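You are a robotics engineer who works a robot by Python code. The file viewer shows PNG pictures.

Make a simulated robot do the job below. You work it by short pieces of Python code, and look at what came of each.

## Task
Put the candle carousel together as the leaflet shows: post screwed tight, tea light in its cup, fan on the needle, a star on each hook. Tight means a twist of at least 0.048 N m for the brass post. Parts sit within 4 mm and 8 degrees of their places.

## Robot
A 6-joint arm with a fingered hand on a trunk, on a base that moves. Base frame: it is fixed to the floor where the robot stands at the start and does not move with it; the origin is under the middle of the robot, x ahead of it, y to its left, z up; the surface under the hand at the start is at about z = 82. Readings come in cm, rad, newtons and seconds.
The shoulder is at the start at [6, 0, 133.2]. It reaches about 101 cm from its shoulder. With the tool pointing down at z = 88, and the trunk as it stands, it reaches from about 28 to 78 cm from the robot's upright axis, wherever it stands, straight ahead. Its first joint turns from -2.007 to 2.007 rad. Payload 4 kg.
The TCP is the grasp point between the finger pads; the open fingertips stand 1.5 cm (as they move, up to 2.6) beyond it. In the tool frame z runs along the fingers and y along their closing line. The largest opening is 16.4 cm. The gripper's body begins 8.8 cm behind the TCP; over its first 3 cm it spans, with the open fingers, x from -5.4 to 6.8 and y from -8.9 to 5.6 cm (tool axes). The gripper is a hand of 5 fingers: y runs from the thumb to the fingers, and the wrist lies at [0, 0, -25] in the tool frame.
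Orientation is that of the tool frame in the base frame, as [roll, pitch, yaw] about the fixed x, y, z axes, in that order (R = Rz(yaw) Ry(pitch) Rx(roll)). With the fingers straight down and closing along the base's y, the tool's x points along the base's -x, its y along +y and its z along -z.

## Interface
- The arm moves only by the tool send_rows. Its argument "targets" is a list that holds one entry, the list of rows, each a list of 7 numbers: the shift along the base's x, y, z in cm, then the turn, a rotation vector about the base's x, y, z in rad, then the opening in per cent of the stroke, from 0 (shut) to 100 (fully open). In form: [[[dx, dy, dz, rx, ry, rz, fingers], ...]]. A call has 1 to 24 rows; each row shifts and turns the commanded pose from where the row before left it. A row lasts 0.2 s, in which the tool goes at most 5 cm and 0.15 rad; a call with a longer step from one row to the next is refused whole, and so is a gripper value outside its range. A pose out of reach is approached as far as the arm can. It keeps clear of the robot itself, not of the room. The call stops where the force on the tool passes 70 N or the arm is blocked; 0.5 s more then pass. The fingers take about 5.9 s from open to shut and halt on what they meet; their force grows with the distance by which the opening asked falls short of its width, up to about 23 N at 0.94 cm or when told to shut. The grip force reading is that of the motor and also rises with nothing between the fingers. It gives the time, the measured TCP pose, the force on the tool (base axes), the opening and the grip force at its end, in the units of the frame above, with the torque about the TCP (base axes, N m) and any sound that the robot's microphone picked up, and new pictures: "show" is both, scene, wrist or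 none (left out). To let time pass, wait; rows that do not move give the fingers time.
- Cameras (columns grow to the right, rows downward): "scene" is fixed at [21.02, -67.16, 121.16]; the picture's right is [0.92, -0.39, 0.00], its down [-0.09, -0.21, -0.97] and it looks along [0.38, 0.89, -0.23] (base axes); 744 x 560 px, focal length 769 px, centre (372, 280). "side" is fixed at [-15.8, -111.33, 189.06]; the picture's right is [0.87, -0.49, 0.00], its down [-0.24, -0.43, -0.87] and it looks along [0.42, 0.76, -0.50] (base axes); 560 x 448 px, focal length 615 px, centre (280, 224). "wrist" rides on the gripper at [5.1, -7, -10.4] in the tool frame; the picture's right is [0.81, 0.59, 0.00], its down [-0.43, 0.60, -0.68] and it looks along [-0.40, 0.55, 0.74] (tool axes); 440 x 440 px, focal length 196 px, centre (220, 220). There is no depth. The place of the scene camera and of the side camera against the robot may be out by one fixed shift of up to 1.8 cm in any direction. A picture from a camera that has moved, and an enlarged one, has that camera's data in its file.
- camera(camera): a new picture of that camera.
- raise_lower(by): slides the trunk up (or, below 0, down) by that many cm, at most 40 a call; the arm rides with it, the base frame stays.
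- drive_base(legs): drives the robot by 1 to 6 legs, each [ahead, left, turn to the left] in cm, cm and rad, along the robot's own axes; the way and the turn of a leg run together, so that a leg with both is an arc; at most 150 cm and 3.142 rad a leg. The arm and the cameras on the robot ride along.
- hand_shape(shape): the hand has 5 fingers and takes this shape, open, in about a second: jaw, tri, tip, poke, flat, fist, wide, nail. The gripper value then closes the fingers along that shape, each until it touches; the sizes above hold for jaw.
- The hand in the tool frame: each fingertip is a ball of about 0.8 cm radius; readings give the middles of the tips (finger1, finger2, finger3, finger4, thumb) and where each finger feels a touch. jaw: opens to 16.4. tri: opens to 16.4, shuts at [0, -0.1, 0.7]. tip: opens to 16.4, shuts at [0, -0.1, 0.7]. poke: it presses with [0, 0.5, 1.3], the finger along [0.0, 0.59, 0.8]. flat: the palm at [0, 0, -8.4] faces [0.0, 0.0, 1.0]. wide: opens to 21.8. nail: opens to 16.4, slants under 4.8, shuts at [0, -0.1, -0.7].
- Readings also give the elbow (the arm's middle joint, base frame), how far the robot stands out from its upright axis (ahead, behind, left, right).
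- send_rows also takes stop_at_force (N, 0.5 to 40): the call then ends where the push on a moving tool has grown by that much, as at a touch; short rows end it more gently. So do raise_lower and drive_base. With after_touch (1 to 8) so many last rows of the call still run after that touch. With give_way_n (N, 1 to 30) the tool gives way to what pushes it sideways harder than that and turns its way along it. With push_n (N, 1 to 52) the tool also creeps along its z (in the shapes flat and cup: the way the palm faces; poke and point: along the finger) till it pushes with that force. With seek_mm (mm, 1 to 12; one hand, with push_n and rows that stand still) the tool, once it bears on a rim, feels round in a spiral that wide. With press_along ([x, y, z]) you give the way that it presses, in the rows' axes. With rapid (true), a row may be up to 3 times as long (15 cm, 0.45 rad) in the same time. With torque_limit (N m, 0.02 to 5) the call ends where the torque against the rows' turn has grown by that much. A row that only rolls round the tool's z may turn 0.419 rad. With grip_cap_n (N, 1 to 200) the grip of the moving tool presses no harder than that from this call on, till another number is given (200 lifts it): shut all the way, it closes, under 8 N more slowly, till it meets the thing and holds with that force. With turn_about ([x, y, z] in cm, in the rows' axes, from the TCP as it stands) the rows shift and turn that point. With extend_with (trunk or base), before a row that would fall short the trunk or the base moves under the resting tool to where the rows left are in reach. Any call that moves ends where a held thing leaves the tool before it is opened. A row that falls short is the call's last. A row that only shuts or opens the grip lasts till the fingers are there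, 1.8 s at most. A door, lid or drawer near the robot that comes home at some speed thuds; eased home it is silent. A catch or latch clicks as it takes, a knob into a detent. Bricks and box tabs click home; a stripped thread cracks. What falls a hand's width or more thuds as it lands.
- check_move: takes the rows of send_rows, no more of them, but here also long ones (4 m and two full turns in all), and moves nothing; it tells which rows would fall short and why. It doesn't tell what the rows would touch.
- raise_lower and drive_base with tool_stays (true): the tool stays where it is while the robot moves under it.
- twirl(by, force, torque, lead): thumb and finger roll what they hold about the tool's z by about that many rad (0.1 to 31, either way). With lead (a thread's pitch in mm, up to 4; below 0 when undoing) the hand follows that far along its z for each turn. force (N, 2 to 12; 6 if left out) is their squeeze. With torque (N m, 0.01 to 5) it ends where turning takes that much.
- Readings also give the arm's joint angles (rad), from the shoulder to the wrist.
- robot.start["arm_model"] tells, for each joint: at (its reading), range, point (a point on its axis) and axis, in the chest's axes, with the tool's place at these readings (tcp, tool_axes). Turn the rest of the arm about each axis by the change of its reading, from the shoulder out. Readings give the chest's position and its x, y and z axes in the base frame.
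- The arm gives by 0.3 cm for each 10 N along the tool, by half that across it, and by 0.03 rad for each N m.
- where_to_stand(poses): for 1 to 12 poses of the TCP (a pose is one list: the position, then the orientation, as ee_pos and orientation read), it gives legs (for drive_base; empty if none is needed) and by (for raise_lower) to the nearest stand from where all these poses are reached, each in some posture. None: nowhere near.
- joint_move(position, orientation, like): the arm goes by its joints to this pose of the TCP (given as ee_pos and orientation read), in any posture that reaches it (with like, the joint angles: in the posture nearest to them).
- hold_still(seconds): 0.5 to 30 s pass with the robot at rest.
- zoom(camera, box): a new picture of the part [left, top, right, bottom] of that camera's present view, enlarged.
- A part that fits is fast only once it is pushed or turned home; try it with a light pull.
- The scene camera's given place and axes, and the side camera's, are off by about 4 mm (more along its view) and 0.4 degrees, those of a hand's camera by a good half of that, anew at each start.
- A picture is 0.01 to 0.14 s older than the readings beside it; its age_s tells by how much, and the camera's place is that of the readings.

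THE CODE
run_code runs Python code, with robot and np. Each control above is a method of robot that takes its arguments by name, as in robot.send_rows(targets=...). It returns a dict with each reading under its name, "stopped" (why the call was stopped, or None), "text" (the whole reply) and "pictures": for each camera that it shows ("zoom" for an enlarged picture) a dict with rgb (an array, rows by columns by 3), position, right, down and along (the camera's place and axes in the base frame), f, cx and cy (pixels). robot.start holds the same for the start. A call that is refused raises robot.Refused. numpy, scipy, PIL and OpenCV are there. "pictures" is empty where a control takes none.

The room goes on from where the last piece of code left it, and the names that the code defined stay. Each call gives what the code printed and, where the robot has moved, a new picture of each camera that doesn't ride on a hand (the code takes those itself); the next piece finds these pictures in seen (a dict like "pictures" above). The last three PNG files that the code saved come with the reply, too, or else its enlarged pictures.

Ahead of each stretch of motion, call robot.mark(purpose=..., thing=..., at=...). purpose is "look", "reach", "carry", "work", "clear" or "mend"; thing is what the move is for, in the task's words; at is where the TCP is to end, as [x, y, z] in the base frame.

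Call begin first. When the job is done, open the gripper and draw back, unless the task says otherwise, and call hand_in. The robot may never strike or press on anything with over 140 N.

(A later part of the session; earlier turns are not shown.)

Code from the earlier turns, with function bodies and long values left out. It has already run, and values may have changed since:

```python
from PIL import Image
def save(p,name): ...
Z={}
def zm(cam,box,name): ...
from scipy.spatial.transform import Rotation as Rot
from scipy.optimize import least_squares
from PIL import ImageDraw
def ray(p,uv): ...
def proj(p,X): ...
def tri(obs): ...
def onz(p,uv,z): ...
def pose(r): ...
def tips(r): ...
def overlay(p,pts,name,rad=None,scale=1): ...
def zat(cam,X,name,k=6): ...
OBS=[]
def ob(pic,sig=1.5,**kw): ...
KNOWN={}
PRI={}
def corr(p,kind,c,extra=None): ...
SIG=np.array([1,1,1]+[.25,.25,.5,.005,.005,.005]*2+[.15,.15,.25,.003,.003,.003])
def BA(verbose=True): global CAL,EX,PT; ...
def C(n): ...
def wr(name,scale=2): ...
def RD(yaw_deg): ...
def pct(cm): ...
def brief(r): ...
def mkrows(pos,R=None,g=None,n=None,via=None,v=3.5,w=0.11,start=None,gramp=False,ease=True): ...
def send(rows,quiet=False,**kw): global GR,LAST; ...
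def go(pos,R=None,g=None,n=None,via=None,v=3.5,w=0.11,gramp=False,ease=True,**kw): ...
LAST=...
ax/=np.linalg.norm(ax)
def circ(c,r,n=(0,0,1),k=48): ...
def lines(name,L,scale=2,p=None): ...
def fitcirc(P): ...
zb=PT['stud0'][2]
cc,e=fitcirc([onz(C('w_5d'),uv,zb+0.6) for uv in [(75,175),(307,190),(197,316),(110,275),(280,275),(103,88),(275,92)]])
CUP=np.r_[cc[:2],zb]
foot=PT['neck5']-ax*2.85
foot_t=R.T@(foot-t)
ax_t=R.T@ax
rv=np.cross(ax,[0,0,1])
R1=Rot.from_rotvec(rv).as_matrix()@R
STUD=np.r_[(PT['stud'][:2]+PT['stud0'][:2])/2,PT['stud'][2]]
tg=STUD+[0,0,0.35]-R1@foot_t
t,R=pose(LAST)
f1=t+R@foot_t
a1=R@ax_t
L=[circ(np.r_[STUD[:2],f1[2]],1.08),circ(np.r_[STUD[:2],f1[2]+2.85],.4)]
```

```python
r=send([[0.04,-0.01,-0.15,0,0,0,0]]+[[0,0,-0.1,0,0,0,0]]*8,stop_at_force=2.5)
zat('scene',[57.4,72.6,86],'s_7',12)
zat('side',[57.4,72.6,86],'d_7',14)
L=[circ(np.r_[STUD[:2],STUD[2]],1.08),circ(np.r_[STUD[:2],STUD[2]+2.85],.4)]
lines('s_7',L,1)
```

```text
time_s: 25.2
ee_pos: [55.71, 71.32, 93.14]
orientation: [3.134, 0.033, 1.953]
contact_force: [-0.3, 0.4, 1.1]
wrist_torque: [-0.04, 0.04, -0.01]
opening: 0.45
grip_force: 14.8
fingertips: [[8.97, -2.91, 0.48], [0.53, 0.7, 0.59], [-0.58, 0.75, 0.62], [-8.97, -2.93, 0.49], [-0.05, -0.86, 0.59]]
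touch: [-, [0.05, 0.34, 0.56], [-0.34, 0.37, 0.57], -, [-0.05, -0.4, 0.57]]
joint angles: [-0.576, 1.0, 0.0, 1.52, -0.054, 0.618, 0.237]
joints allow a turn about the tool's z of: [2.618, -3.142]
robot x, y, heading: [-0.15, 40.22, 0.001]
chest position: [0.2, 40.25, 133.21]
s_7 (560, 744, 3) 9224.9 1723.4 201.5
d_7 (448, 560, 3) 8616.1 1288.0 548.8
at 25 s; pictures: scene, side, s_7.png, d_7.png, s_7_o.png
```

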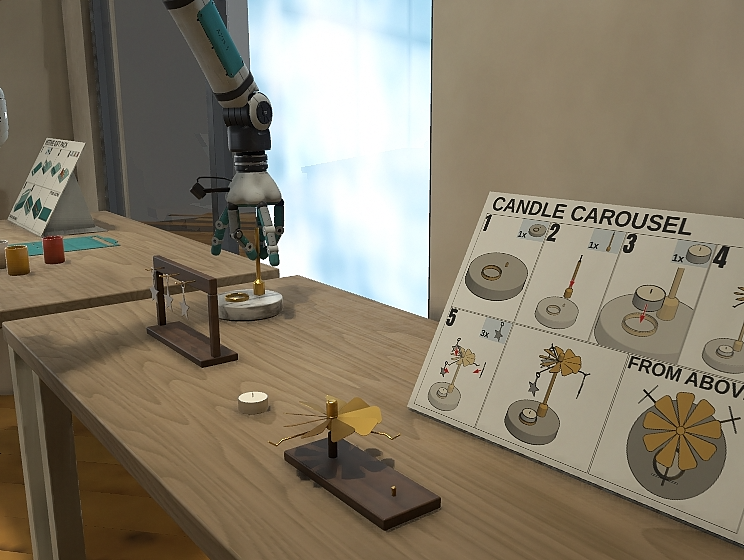

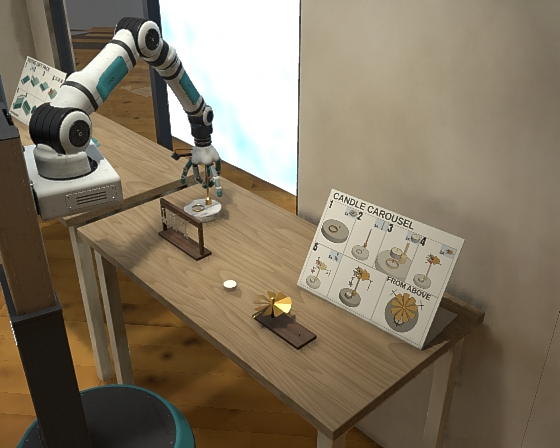

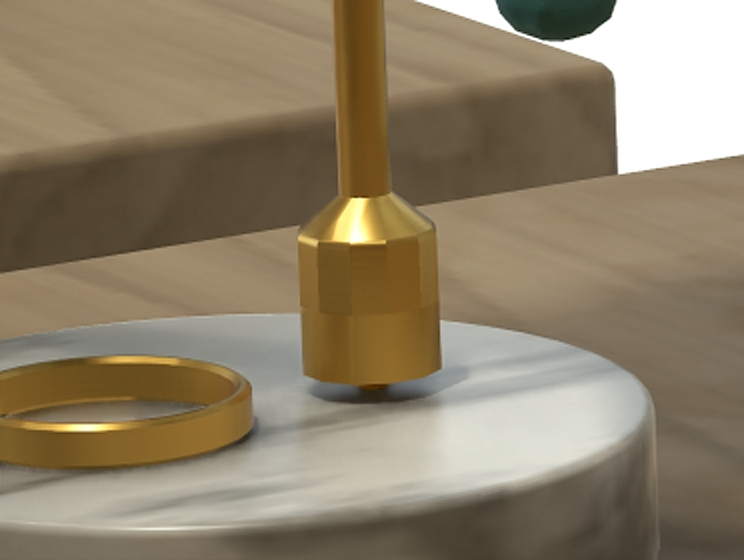

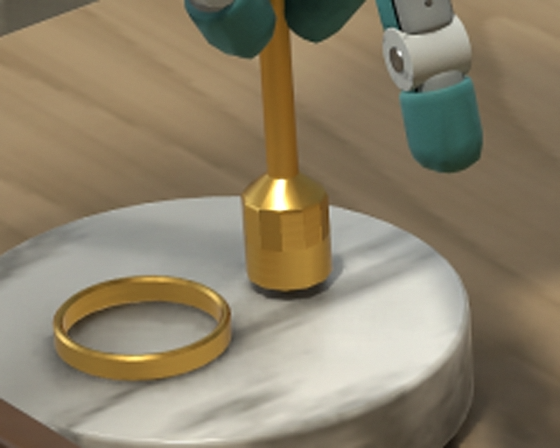

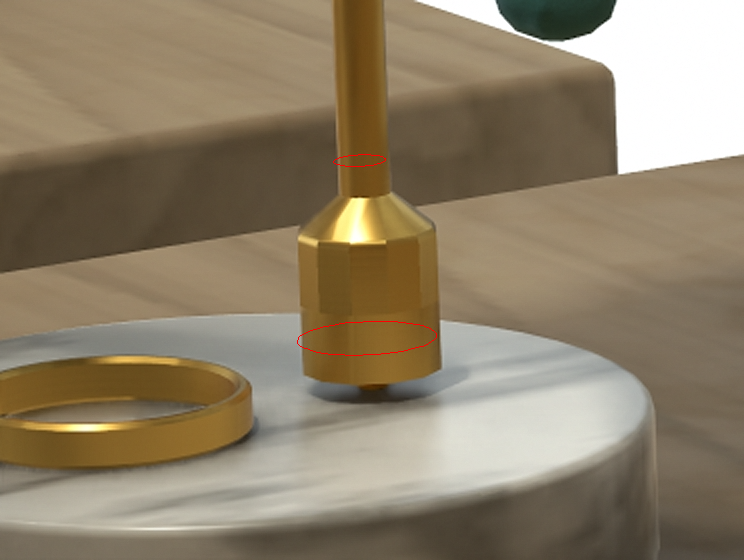

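```python
robot.mark(purpose='work',thing='brass post',at=[55.7,71.3,92.8])
r=robot.twirl(by=31,force=8,torque=0.07,lead=0.8); LAST=r; print(r['text'])
zat('scene',[57.4,72.6,86],'s_8',12)
zat('scene',[57.1,72.6,92],'s_8b',6)
```

```text
time_s: 87.2
ee_pos: [55.84, 71.09, 92.64]
orientation: [3.124, -0.015, -0.329]
contact_force: [-0.2, 0.1, 0.6]
mean force: [0.03, -0.34, -0.96]
wrist_torque: [0.0, 0.04, -0.03]
opening: 1.11
grip_force: 0.0
shape: tip
fingertips: [[10.91, -3.51, -0.74], [0.77, 1.17, 0.68], [-0.81, 1.12, 0.69], [-10.72, -3.59, -0.67], [-0.04, -1.43, 0.69]]
joint angles: [-0.569, 1.012, 0.0, 1.51, -0.035, 0.621, 2.498]
elbow: [32.97, 57.05, 148.46]
trunk travel left (down, up): [-86.0, 13.0]
robot x, y, heading: [-0.15, 40.23, 0.001]
stands out: [68.4, 30.8, 39.4, 30.8]
chest position: [0.22, 40.25, 133.21]
chest axes: [[1.0, -0.0001, -0.0017], [0.0001, 1.0, -0.0022], [0.0017, 0.0022, 1.0]]
fingers rolled: 21.118
strokes: 8
s_8 (560, 744, 3) 9224.9 1723.4 201.5
s_8b (560, 744, 3) 4612.5 1063.9 424.5
at 87 s; pictures: scene, side, s_8.png, s_8b.png
```

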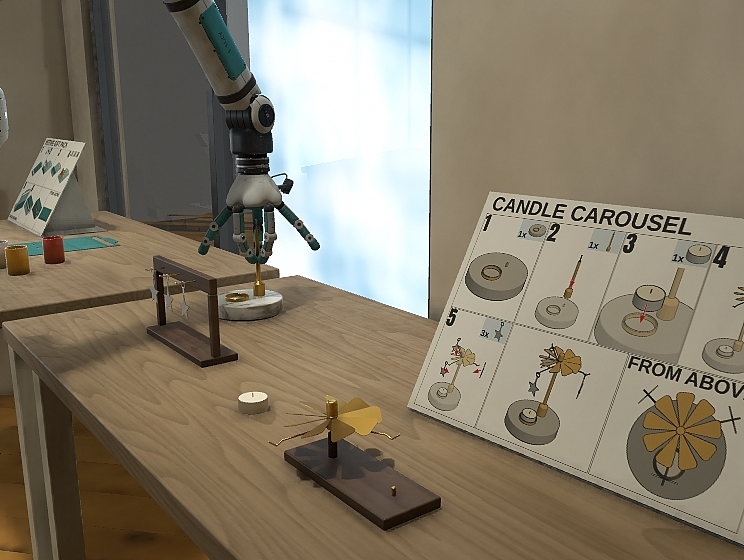

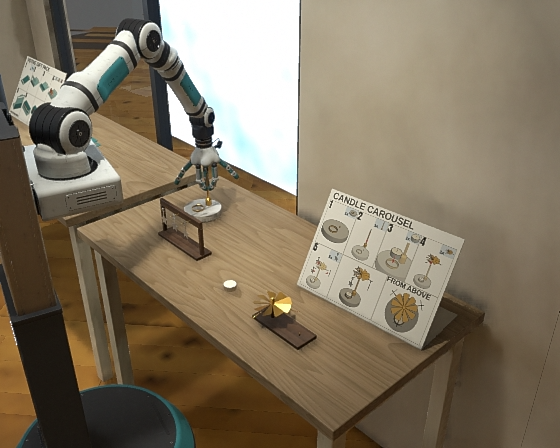

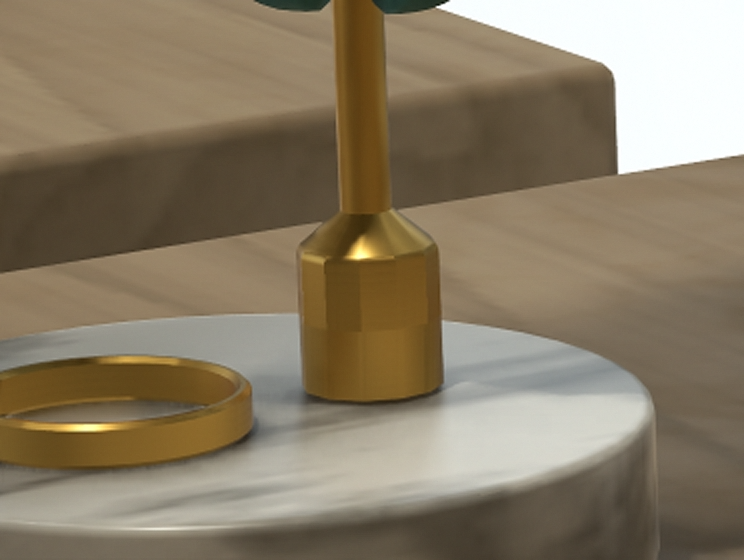

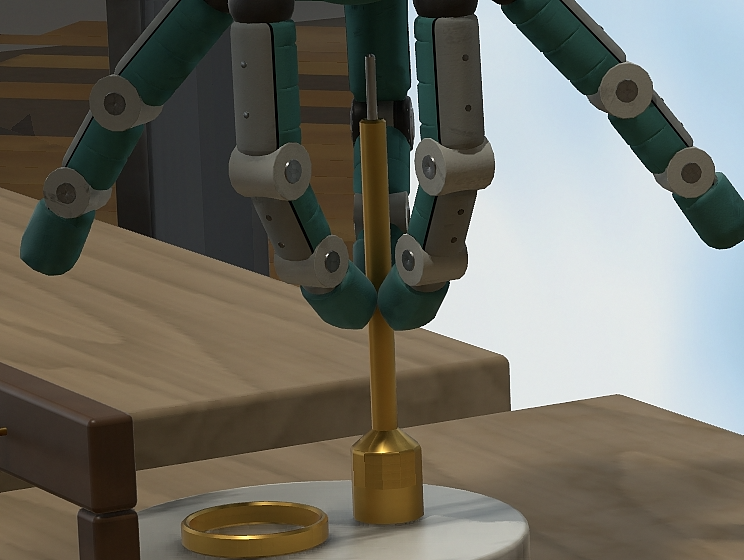

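```python
print({k:v for k,v in LAST.items() if k not in('pictures','text')})
L=[np.array([np.r_[STUD[:2],84.7],np.r_[STUD[:2],99.25]]),circ(np.r_[STUD[:2],84.69],1.08)]
zat('side',[57.1,72.6,92],'d_8b',6)
zat('wrist',[55.8,71.2,86.5],'w_8',4)
lines('s_8b',L,1);lines('d_8b',L,1);lines('w_8',L,2)
```

```text
{'stopped': None, 'time_s': 87.2, 'ee_pos': [55.84, 71.09, 92.64], 'orientation': [3.124, -0.015, -0.329], 'contact_force': [-0.2, 0.1, 0.6], 'mean force': [0.03, -0.34, -0.96], 'wrist_torque': [0.0, 0.04, -0.03], 'opening': 1.11, 'grip_force': 0.0, 'shape': 'tip', 'fingertips': [[10.91, -3.51, -0.74], [0.77, 1.17, 0.68], [-0.81, 1.12, 0.69], [-10.72, -3.59, -0.67], [-0.04, -1.43, 0.69]], 'joint angles': [-0.569, 1.012, 0.0, 1.51, -0.035, 0.621, 2.498], 'elbow': [32.97, 57.05, 148.46], 'trunk travel left (down, up)': [-86.0, 13.0], 'robot x, y, heading': [-0.15, 40.23, 0.001], 'stands out': [68.4, 30.8, 39.4, 30.8], 'chest position': [0.22, 40.25, 133.21], 'chest axes': [[1.0, -0.0001, -0.0017], [0.0001, 1.0, -0.0022], [0.0017, 0.0022, 1.0]], 'fingers rolled': 21.118, 'strokes': 8}
d_8b (448, 560, 3) 3693.9 722.7 452.1
w_8 (440, 440, 3) 784.6 228.8 428.0
at 87 s; pictures: s_8b_o.png, d_8b_o.png, w_8_o.png
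```

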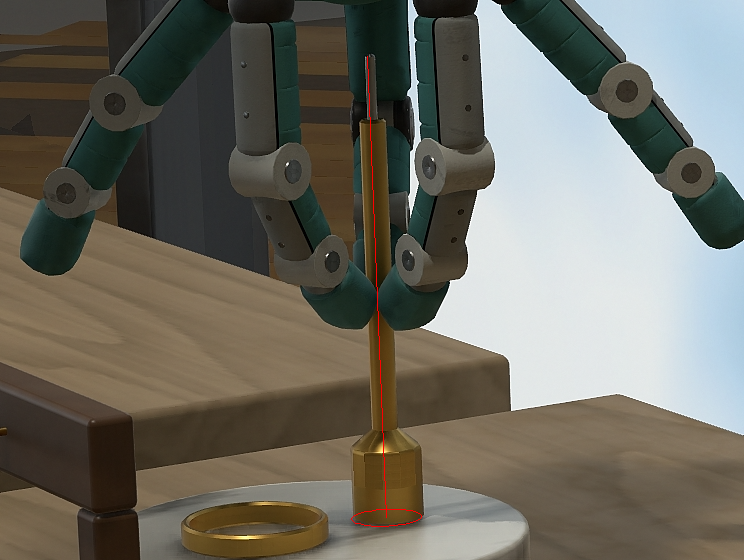

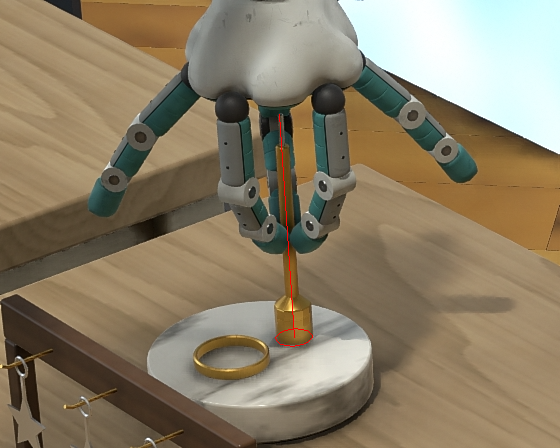

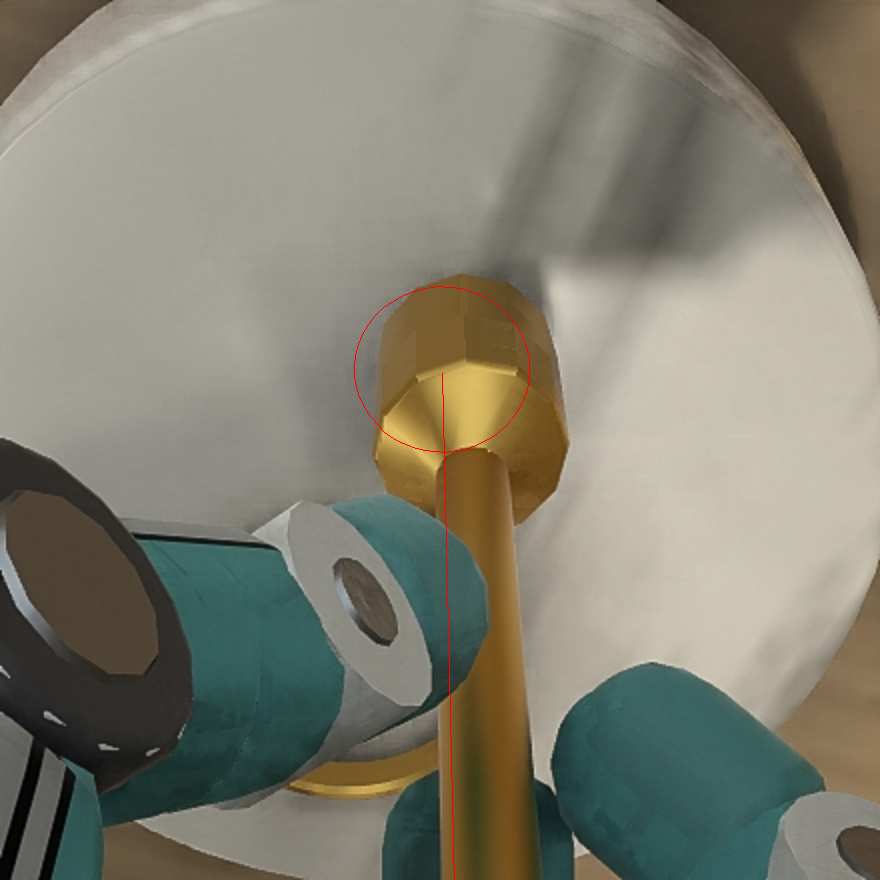

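```python
ob('w_8',2,stud0=(234,178))
r=robot.twirl(by=10,force=8,torque=0.07,lead=0.8); LAST=r; print(r['text']); print(r['stopped'])
zat('scene',[57.4,72.6,86],'s_9',12)
zat('wrist',[55.8,71.2,86.5],'w_9',4)
zat('wrist',[55.8,71.2,97.5],'w_9b',4)
```

```text
time_s: 115.9
ee_pos: [55.89, 71.16, 92.56]
orientation: [-3.127, 0.021, 2.627]
contact_force: [0.5, -0.1, -0.1]
mean force: [0.72, -0.09, 0.27]
wrist_torque: [0.01, 0.02, -0.01]
opening: 0.07
grip_force: 5.9
shape: tip
fingertips: [[10.02, -3.29, -0.07], [0.65, 0.88, 0.71], [-0.55, 0.7, 0.64], [-10.0, -3.25, 0.05], [-0.01, -0.83, 0.69]]
touch: [-, [0.31, 0.5, 0.67], [-0.11, 0.43, 0.7], -, [0.15, -0.28, 0.74]]
joint angles: [-0.569, 1.014, 0.0, 1.51, -0.042, 0.62, -0.452]
elbow: [32.97, 57.05, 148.46]
trunk travel left (down, up): [-86.0, 13.0]
robot x, y, heading: [-0.15, 40.22, 0.001]
stands out: [64.2, 30.8, 37.8, 30.8]
chest position: [0.24, 40.24, 133.21]
chest axes: [[1.0, -0.0002, -0.0018], [0.0002, 1.0, -0.0022], [0.0018, 0.0022, 1.0]]
fingers rolled: 6.458
strokes: 3
stopped: the grip shut on nothing
the grip shut on nothing
s_9 (560, 744, 3) 9224.9 1723.4 201.5
w_9 (440, 440, 3) 784.6 204.4 428.0
w_9b (440, 440, 3) 784.6 213.2 13.6
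at 116 s; pictures: scene, side, s_9.png, w_9.png, w_9b.png
```

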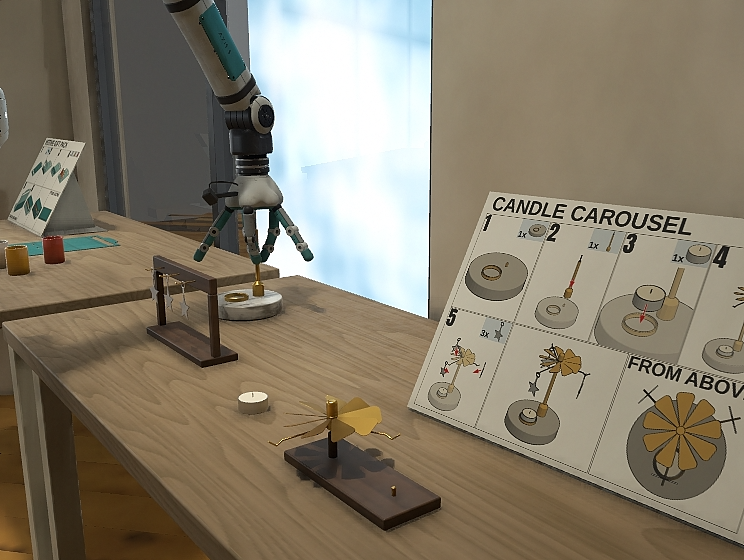

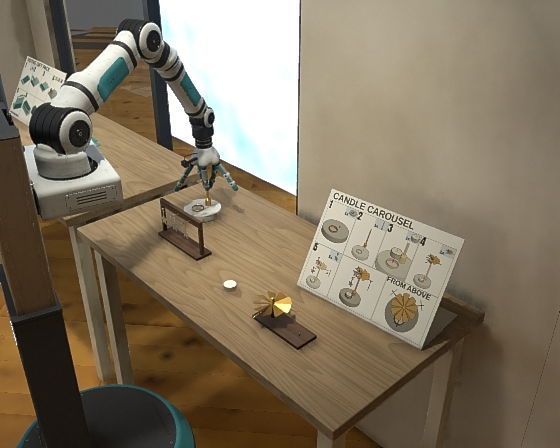

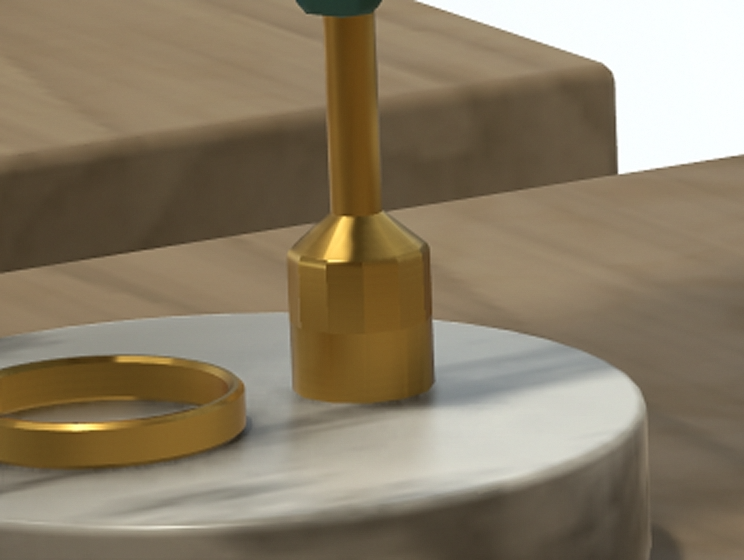

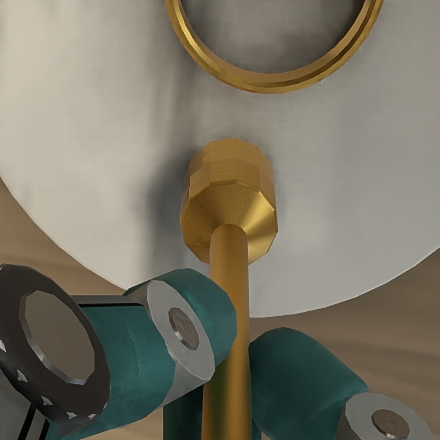

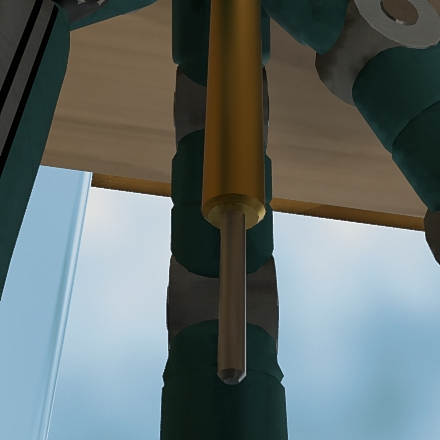

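```python
t,R=pose(LAST)
TA=list(map(float,R@np.array([0.12,0.11,0.67])))
r=send([[0,0,0,0,0,0,0]]*2,grip_cap_n=200)
zm('wrist',[190,120,260,190],'w_10a')
r=send([[0,0,0,0,0,-0.03,0]]*20,torque_limit=0.08,turn_about=TA)
zm('wrist',[190,120,260,190],'w_10b')
zat('scene',[57.4,72.6,86],'s_10',12)
print(robot.camera(camera='wrist')['text'])
```

```text
time_s: 116.8
ee_pos: [55.89, 71.16, 92.52]
orientation: [-3.127, 0.021, 2.628]
contact_force: [0.4, -0.7, 0.1]
mean force: [0.87, -0.21, 0.08]
wrist_torque: [-0.01, 0.01, 0.0]
opening: 0.11
grip_force: 15.8
fingertips: [[9.41, -3.12, 0.32], [0.6, 0.93, 0.73], [-0.67, 0.59, 0.59], [-9.32, -2.94, 0.46], [0.01, -0.84, 0.74]]
touch: [-, [0.31, 0.57, 0.72], [-0.09, 0.19, 0.55], -, [0.03, -0.3, 0.66]]
joint angles: [-0.569, 1.016, 0.0, 1.51, -0.042, 0.618, -0.454]
joints allow a turn about the tool's z of: [3.316, -2.443]
robot x, y, heading: [-0.15, 40.22, 0.001]
chest position: [0.24, 40.25, 133.21]
w_10a (440, 440, 3) 1233.0 188.6 628.6
time_s: 123.1
ee_pos: [55.73, 71.02, 92.58]
orientation: [-3.124, 0.026, 2.062]
contact_force: [2.8, -3.4, 0.8]
wrist_torque: [0.03, 0.0, 0.04]
opening: 0.12
grip_force: 22.8
fingertips: [[8.87, -2.86, 0.43], [0.65, 0.86, 0.71], [-0.52, 0.58, 0.57], [-8.9, -2.82, 0.46], [0.03, -0.69, 0.63]]
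touch: [-, [0.49, 0.39, 0.66], [-0.13, 0.16, 0.61], -, [0.19, -0.24, 0.6]]
joint angles: [-0.569, 1.021, 0.0, 1.497, -0.042, 0.639, 0.112]
joints allow a turn about the tool's z of: [2.793, -3.142]
robot x, y, heading: [-0.15, 40.22, 0.001]
chest position: [0.26, 40.21, 133.21]
stopped in row 20: the torque grew by the amount asked; the commanded pose is now the measured one
STOPPED stopped in row 20: the torque grew by the amount asked; the commanded pose is now the measured one
w_10b (440, 440, 3) 1233.0 188.6 628.6
s_10 (560, 744, 3) 9224.9 1723.4 201.5
taken
at 123 s; pictures: scene, side, w_10a.png, w_10b.png, s_10.png
```

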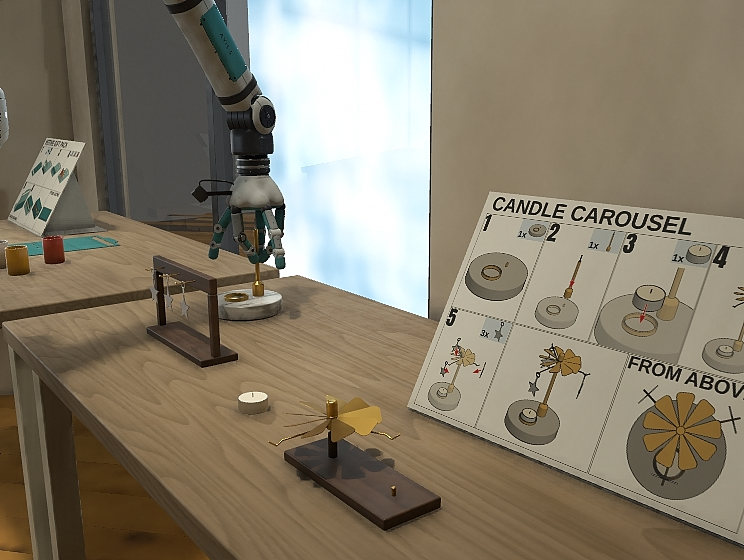

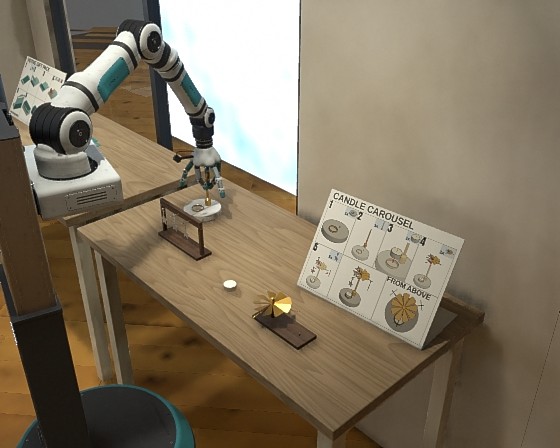

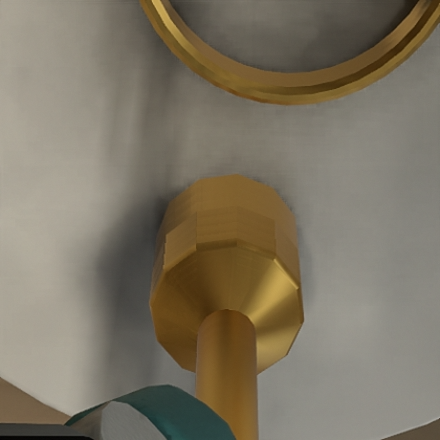

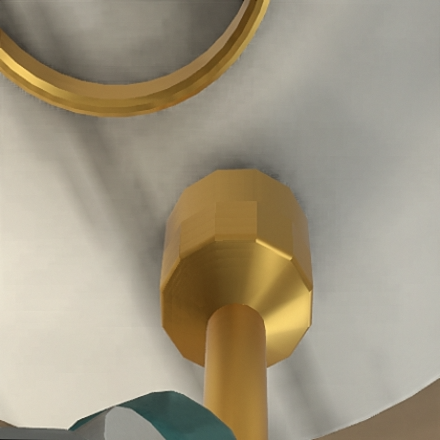

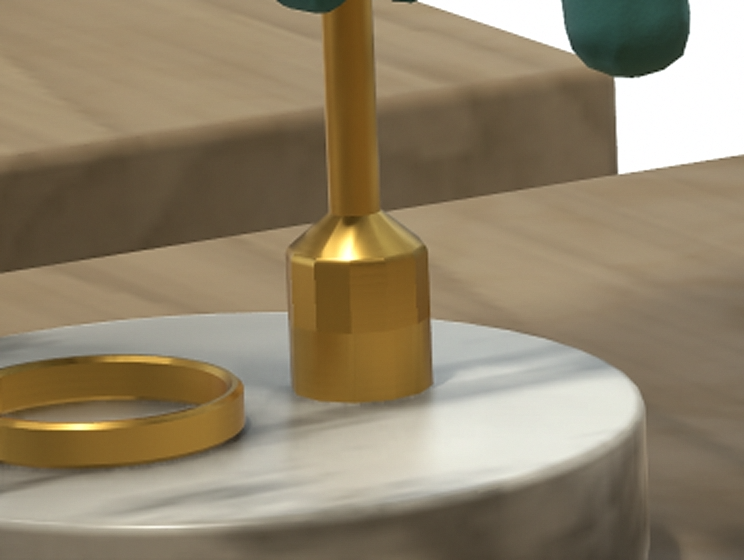

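```python
T=[]
for i in range(5):
    r=robot.hold_still(seconds=0.5); T.append(r['wrist_torque']+r['mean force']); LAST=r
print(np.array(T),np.mean(T,0)); brief(r)
```

```text
[[ 0.05 -0.05  0.05  2.26 -3.02 -0.21]
 [ 0.01 -0.03  0.1   1.97 -3.15 -0.48]
 [ 0.03 -0.04  0.04  2.08 -3.36 -0.29]
 [-0.01 -0.02  0.07  1.62 -3.18  0.06]
 [ 0.06 -0.06  0.05  1.95 -3.04  0.28]] [ 0.028 -0.04   0.062  1.976 -3.15  -0.128]
time_s: 125.7
ee_pos: [55.71, 71.02, 92.58]
orientation: [-3.125, 0.025, 2.061]
contact_force: [2.1, -2.1, 0.6]
mean force: [1.95, -3.04, 0.28]
wrist_torque: [0.06, -0.06, 0.05]
opening: 0.14
grip_force: 23.0
fingertips: [[8.87, -2.86, 0.43], [0.65, 0.86, 0.71], [-0.52, 0.58, 0.57], [-8.9, -2.82, 0.46], [0.03, -0.69, 0.63]]
touch: [-, [0.51, 0.47, 0.64], [0.0, 0.34, 0.55], -, [0.14, -0.36, 0.6]]
joint angles: [-0.569, 1.021, 0.0, 1.497, -0.042, 0.639, 0.112]
robot x, y, heading: [-0.15, 40.22, 0.001]
chest position: [0.25, 40.2, 133.21]
at 126 s; pictures: scene, side
```

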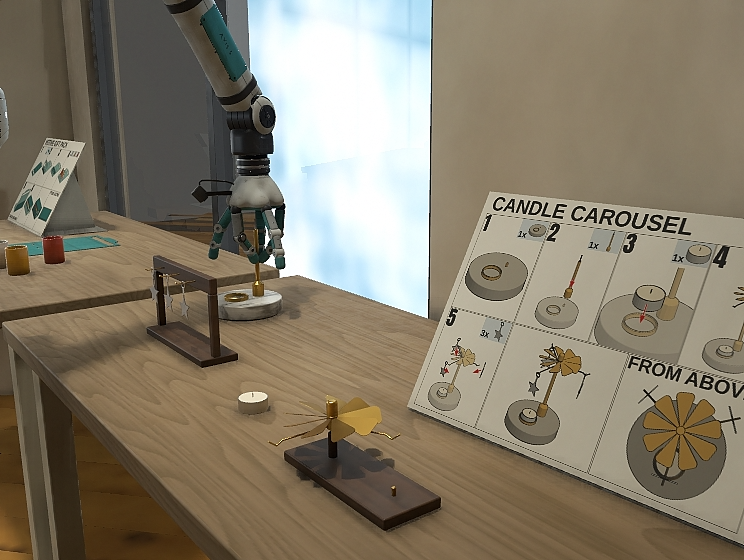

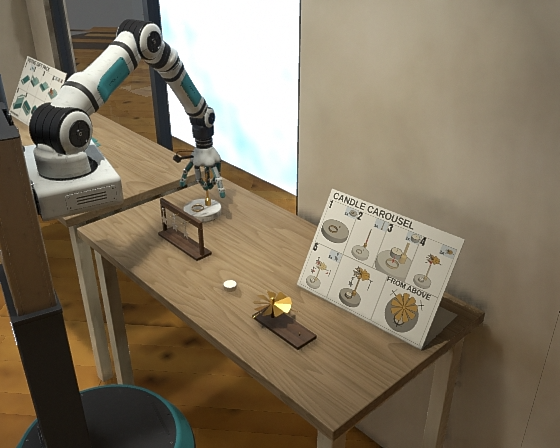

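```python
t,R=pose(LAST)
TA=list(map(float,R@np.array([0.1,0.05,0.67])))
r=send([[0.015,-0.02,0,0,0,-0.03,0]]*3+[[0,0,0,0,0,-0.03,0]]*4,torque_limit=0.04,turn_about=TA)
T=[r['wrist_torque']+r['contact_force']]
for i in range(4):
    r=robot.hold_still(seconds=0.5); T.append(r['wrist_torque']+r['mean force']); LAST=r
print(np.array(T),np.mean(T,0))
zat('scene',[57.4,72.6,86],'s_11',12)
zm('wrist',[190,120,260,190],'w_11')
```

```text
time_s: 128.3
ee_pos: [55.88, 70.76, 92.54]
orientation: [-3.122, 0.03, 1.849]
contact_force: [0.7, -3.6, -0.6]
wrist_torque: [0.0, 0.04, 0.01]
opening: 0.08
grip_force: 23.3
fingertips: [[8.87, -2.86, 0.43], [-0.15, 0.79, 0.38], [-0.86, -0.03, 0.35], [-8.9, -2.82, 0.46], [0.02, -0.59, 0.4]]
joint angles: [-0.565, 1.023, 0.0, 1.494, -0.037, 0.648, 0.316]
joints allow a turn about the tool's z of: [2.618, -3.316]
robot x, y, heading: [-0.15, 40.22, 0.001]
chest position: [0.26, 40.21, 133.21]
[[ 0.    0.04  0.01  0.7  -3.6  -0.6 ]
 [-0.01  0.02  0.02  1.08 -2.93  0.32]
 [-0.03  0.   -0.05  0.94 -2.64  0.21]
 [ 0.01  0.03 -0.02  1.12 -2.46  0.27]
 [-0.02  0.01 -0.05  1.16 -2.95  0.05]] [-0.01   0.02  -0.018  1.    -2.916  0.05 ]
s_11 (560, 744, 3) 9224.9 1723.4 201.5
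w_11 (440, 440, 3) 1233.0 188.6 628.6
at 130 s; pictures: scene, side, s_11.png, w_11.png
```

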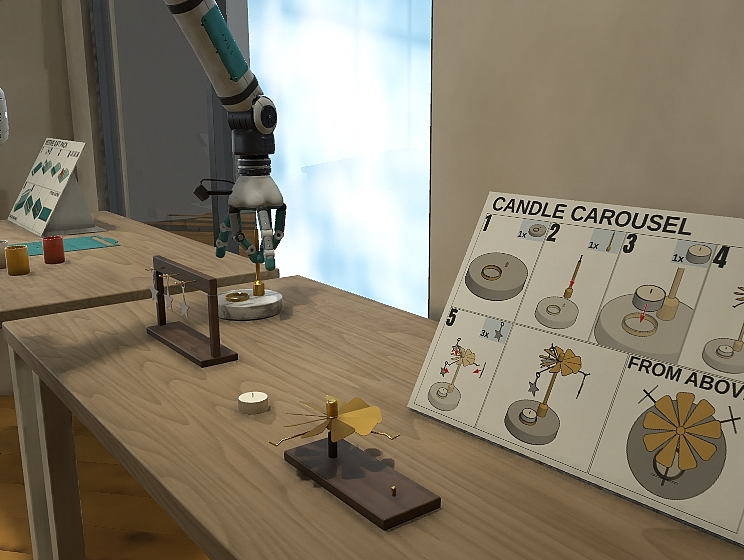

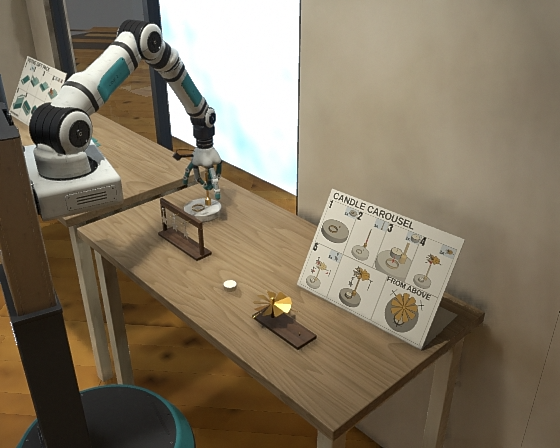

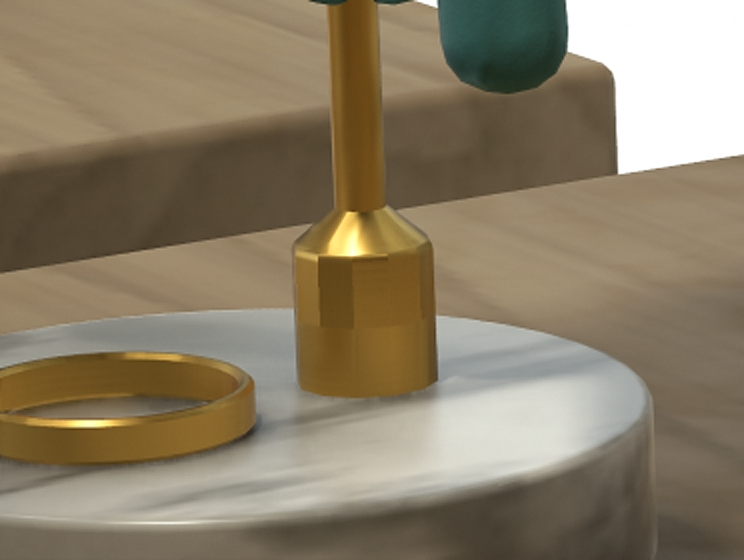

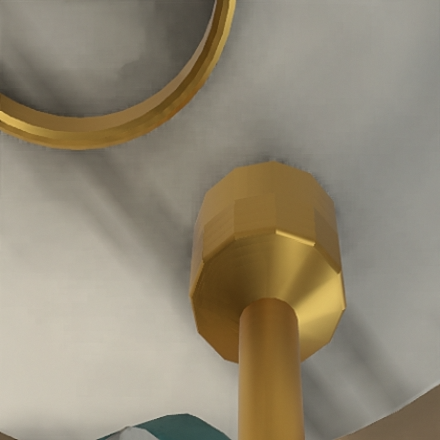

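```python
wr('w_12')
zat('wrist',[55.8,71.2,92],'w_12b',4)
zat('scene',[57.1,72.6,90],'s_12',5)
```

```text
w_12b (440, 440, 3) 784.6 199.2 291.2
s_12 (560, 744, 3) 3846.5 947.0 349.0
at 130 s; pictures: w_12.png, w_12b.png, s_12.png
```

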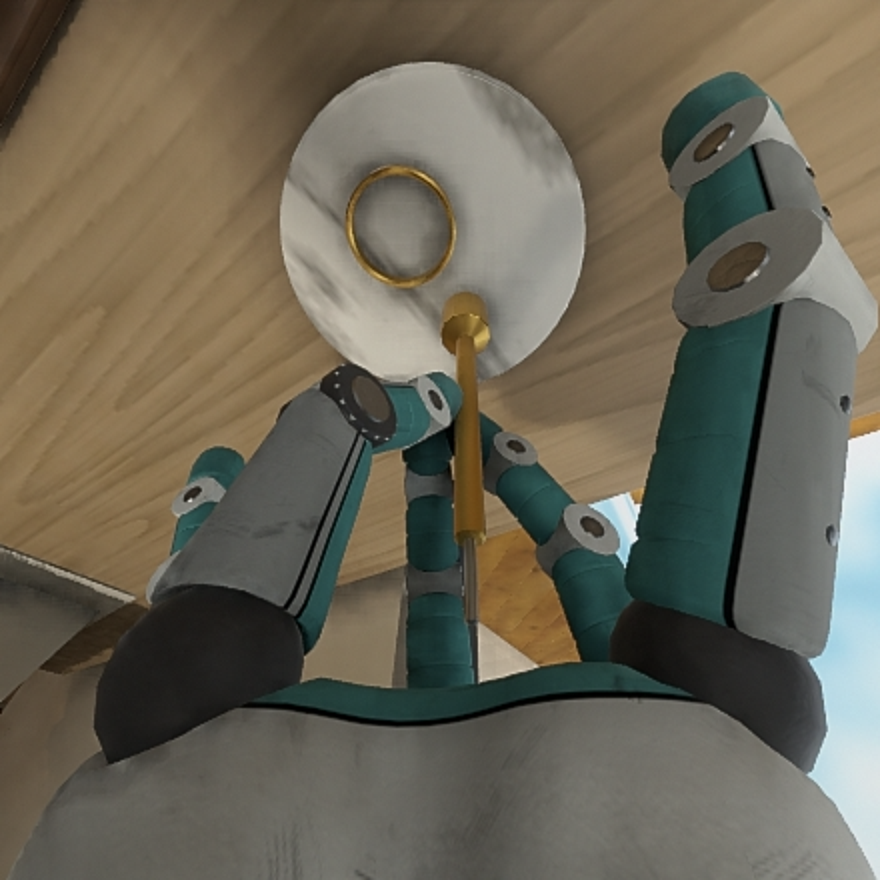

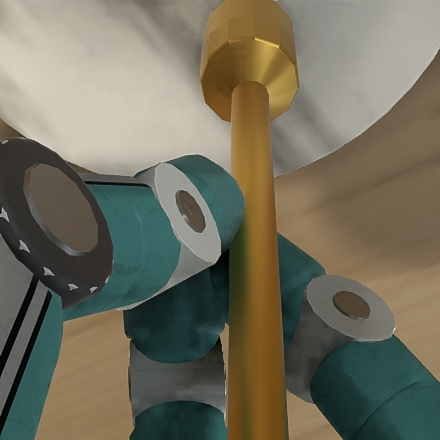

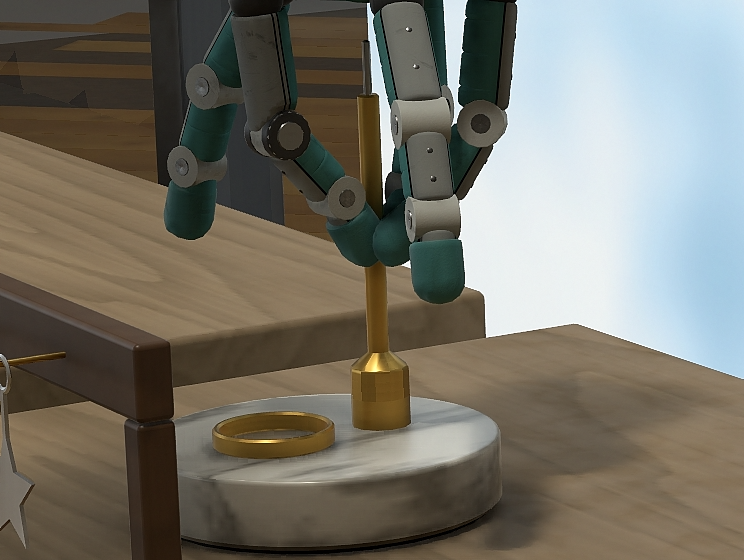

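```python
import inspect
def BA(verbose=True):
    global CAL,PT,EX
    names=sorted({o[1] for o in OBS}); names=[n for n in names if len({o[0] for o in OBS if o[1]==n})>=2 or n in KNOWN]
    X0=[KNOWN[n][0] if n in KNOWN else tri([(C(o[0]),o[2]) for o in OBS if o[1]==n])[0] for n in names]
    idx={n:i for i,n in enumerate(names)}
    oo=[o for o in OBS if o[1] in idx]; pics=sorted({o[0] for o in oo})
    wk=[];wi={}
    for n in pics:
        if n[0]=='w':
            m=[i for i,k in enumerate(wk) if np.linalg.norm(np.array(k)-Z[n]['position'])<0.12]
            if not m: wk.append(tuple(np.round(Z[n]['position'],2))); m=[len(wk)-1]
            wi[n]=m[0]
    nw=len(wk)
    def res(x):
        c=x[:21];E=x[21:21+6*nw].reshape(-1,6);X=x[21+6*nw:].reshape(-1,3)
        P={n:corr(Z[n],n[0],c,E[wi[n]] if n[0]=='w' else None) for n in pics}
        r=[(proj(P[o[0]],X[idx[o[1]]])-o[2])/o[3] for o in oo]
        r+=[c/SIG,(E/np.array([.07]*3+[.003]*3)).ravel()]+[(X[idx[n]]-k[0])/k[1] for n,k in KNOWN.items() if n in idx]
        D={n:X[i] for n,i in idx.items()}
        r+=[np.atleast_1d(f(D)) for f in PRI.values()]
        return np.concatenate(r)
    s=least_squares(res,np.concatenate([CAL,np.zeros(6*nw),np.ravel(X0)]),x_scale='jac',loss='soft_l1',f_scale=2)
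    CAL=s.x[:21];EX={k:s.x[21+6*i:27+6*i] for i,k in enumerate(wk)};X=s.x[21+6*nw:].reshape(-1,3);PT={n:X[i] for n,i in idx.items()}
    print('cost',s.cost,'cal',CAL)
    for i,o in enumerate(oo):
        if np.abs(s.fun[2*i:2*i+2]).max()>2.5: print('  big',o[0],o[1],s.fun[2*i:2*i+2]*o[3])
def C(n):
    e=[v for k,v in EX.items() if np.linalg.norm(np.array(k)-Z[n]['position'])<0.12] if n[0]=='w' else []
    return corr(Z[n],n[0],CAL,e[0] if e else None)
BA(); print(PT['wick0'],PT['stud0'],PT['needle'])
TEA=PT['wick0'].copy()
lines('s_tea',[circ(TEA,1.92),circ(TEA-[0,0,1.6],1.92)],1)
def lean(az,deg): # wrist leans toward azimuth az
    a=np.radians(az);return Rot.from_rotvec(np.radians(deg)*np.array([-np.sin(a),np.cos(a),0])).as_matrix()
Rtea=lean(194,3.5)@RD(-4)
t,R=pose(LAST)
robot.mark(purpose='clear',thing='brass post',at=[55.8,71.3,102])
r=send([[0,0.05,0,0,0,0,pct(2.2)]],quiet=True)
print(r['opening'],r['contact_force'])
r=go([55.7,71.2,101.3],None,pct(4.5),n=6,quiet=True)
zat('wrist',[55.8,71.4,98],'w_13',6); zat('wrist',[53,70.7,85],'w_13b',4)
robot.mark(purpose='reach',thing='tea light',at=[float(TEA[0]),float(TEA[1]),83.9])
r=go([TEA[0]-.25,TEA[1]-.05,87.6],Rtea,pct(5.6),via=[[54,60,103],[44,27,101]],v=3.2)
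zat('wrist',TEA,'w_14',4)
zat('scene',TEA+[1.2,0,1.5],'s_14',6)
```

```text
cost 19.59609412834798 cal [-0.637  1.049 -0.469 -0.101  0.078  0.477  0.001 -0.     0.005  0.046 -0.041 -0.308 -0.002  0.001 -0.001 -0.067 -0.064  0.309 -0.001 -0.003 -0.002]
[42.699 25.065 83.535] [55.962 71.121 84.697] [48.979 -4.151 97.646]
2.14 [-1.2, 0.1, 0.0]
w_13 (440, 440, 3) 1175.8 198.7 445.4
w_13b (440, 440, 3) 784.6 248.8 668.8
time_s: 137.8
ee_pos: [42.4, 25.16, 87.52]
orientation: [3.114, 0.057, 3.071]
contact_force: [0.7, 0.1, -0.3]
wrist_torque: [0.01, 0.02, 0.01]
opening: 5.5
grip_force: 0.1
fingertips: [[11.26, -3.67, -1.09], [2.06, 2.82, 0.8], [-2.1, 2.93, 0.59], [-11.21, -3.65, -0.9], [0.04, -3.64, 0.7]]
joint angles: [0.415, 0.89, 0.0, 2.145, 0.66, 0.075, -2.571]
joints allow a turn about the tool's z of: [5.76, -0.524]
robot x, y, heading: [-0.15, 40.22, 0.001]
chest position: [0.27, 39.98, 133.1]
w_14 (440, 440, 3) 784.6 222.0 384.4
s_14 (560, 744, 3) 4612.5 1078.9 -345.4
at 138 s; pictures: scene, side, w_13b.png, w_14.png, s_14.png
```

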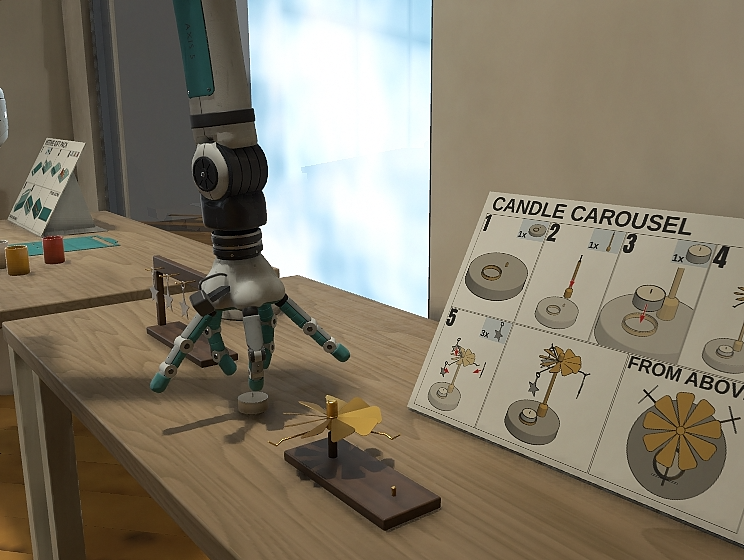

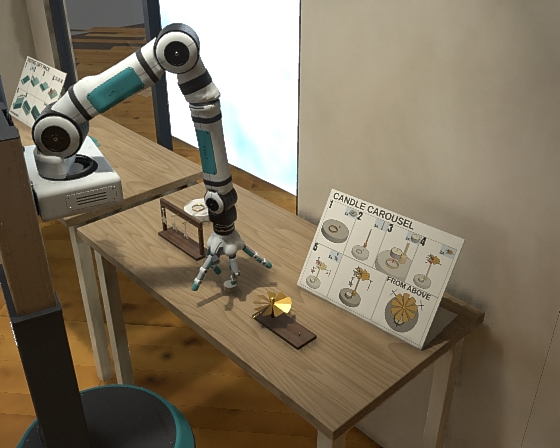

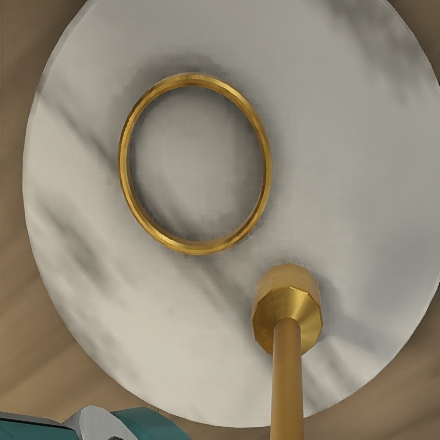

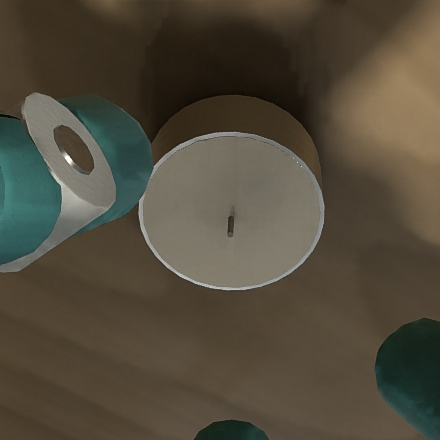

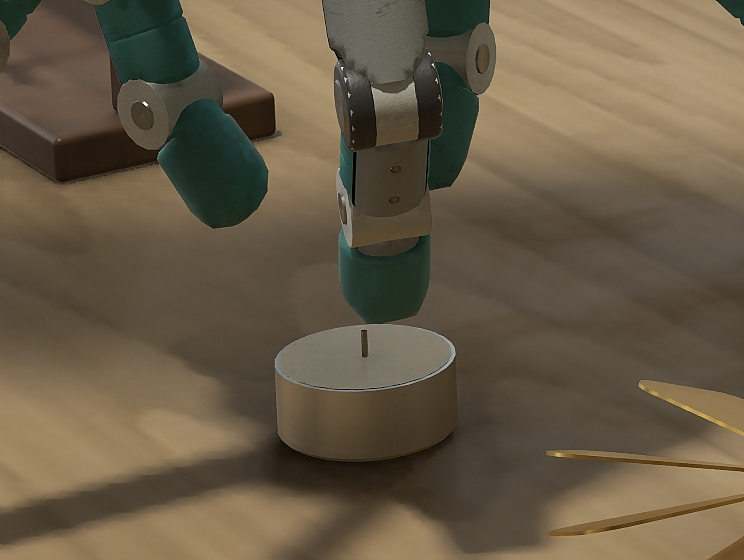

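```python
ob('w_14',1,wick=(230.5,235),wick0=(231,216))
BA(); TEA=PT['wick0'].copy(); print(TEA, onz(corr(Z['w_14'],'w',CAL),(231,216),TEA[2]))
AM=robot.start['arm_model']; JI=[0,1,3,4,5,6]
def fk(q,chest,Rc=np.eye(3),allp=False):
    Rr=np.eye(3);p=np.zeros(3);pts=[]
    for i in JI:
        a=np.array(AM['axis'][i]);o=np.array(AM['point'][i]);pts.append(chest+Rc@(p+Rr@o))
        Ri=Rot.from_rotvec(a/np.linalg.norm(a)*(q[i]-AM['at'][i])).as_matrix()
        p=p+Rr@(o-Ri@o);Rr=Rr@Ri
    t=chest+Rc@(p+Rr@np.array(AM['tcp']));R=Rc@Rr@np.array(AM['tool_axes']).T
    return (t,R,np.array(pts)) if allp else (t,R)
def ik(t,R,q0,chest,Rc=np.eye(3)):
    def f(x):
        q=np.zeros(7);q[JI]=x;tt,RR=fk(q,chest,Rc);return np.r_[tt-t,30*Rot.from_matrix(RR@R.T).as_rotvec(),0.02*(x-np.array(q0)[JI])]
    s=least_squares(f,np.array(q0)[JI]);q=np.zeros(7);q[JI]=s.x;return q,np.linalg.norm(s.fun[:6])
RNG=np.array(AM['range'])
def sim(rows,start=None,q=None,chest=None,Rc=None,every=1):
    t,R=pose(LAST) if start is None else start;q=np.array(LAST['joint angles']) if q is None else q
    chest=np.array(LAST['chest position']) if chest is None else np.array(chest,float); Rc=np.array(LAST['chest axes']).T if Rc is None else Rc
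    for i,w in enumerate(rows):
        t=t+w[:3];R=Rot.from_rotvec(w[3:6]).as_matrix()@R;q,e=ik(t,R,q,chest,Rc)
        lim=np.any((q<RNG[:,0]-1e-6)|(q>RNG[:,1]+1e-6))
        if i%every==0 or lim or i==len(rows)-1: print(i,t,q[JI],round(e,2),'LIMIT' if lim else '')
    return t,R,q
TABLE=TEA[2]-1.6
tg=np.r_[TEA[:2],TABLE+1.27]-Rtea@[0,-0.03,0.68];print(tg)
rows=mkrows(tg,Rtea,pct(4.9),n=6);sim(rows);print(robot.check_move(targets=[rows])['text'])
lines('s_tea',[circ(TEA,1.9),circ(TEA-[0,0,1.6],1.9)],1)
lines('w_14',[circ(TEA,1.9),circ(TEA-[0,0,1.6],1.9)],2)
save(Z['w_13'],'w_13.png')
```

```text
cost 21.146244762379112 cal [-0.663  0.999 -0.413 -0.1    0.12   0.463  0.001 -0.     0.005  0.044 -0.081 -0.368 -0.003  0.001 -0.001 -0.087 -0.065  0.307 -0.001 -0.003 -0.002]
[42.666 25.058 83.518] [42.585 25.068 83.518]
[42.628 25.078 83.868]
0 [42.418 25.153 87.229] [ 0.414  0.9    2.139  0.655  0.072 -2.567] 0.0 
1 [42.466 25.136 86.462] [ 0.413  0.923  2.126  0.736  0.063 -2.648] 0.0 
2 [42.514 25.119 85.694] [ 0.411  0.945  2.113  0.839  0.055 -2.75 ] 0.0 
3 [42.562 25.101 84.926] [ 0.41   0.968  2.099  0.969  0.047 -2.88 ] 0.0 
4 [42.61  25.084 84.159] [ 0.409  0.991  2.085  1.134  0.041 -3.043] 0.0 LIMIT
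5 [42.628 25.078 83.868] [ 0.409  0.999  2.08   1.206  0.039 -3.114] 0.0 LIMIT
every row is in reach
fingertips at the last pose, as now bent (base frame): [[31.2, 22.2, 84.2], [40.9, 28.0, 83.1], [45.1, 27.7, 83.4], [53.6, 20.6, 85.3], [42.5, 21.4, 83.1]]
at 138 s; pictures: scene, side, s_tea_o.png, w_14_o.png, w_13.png
```

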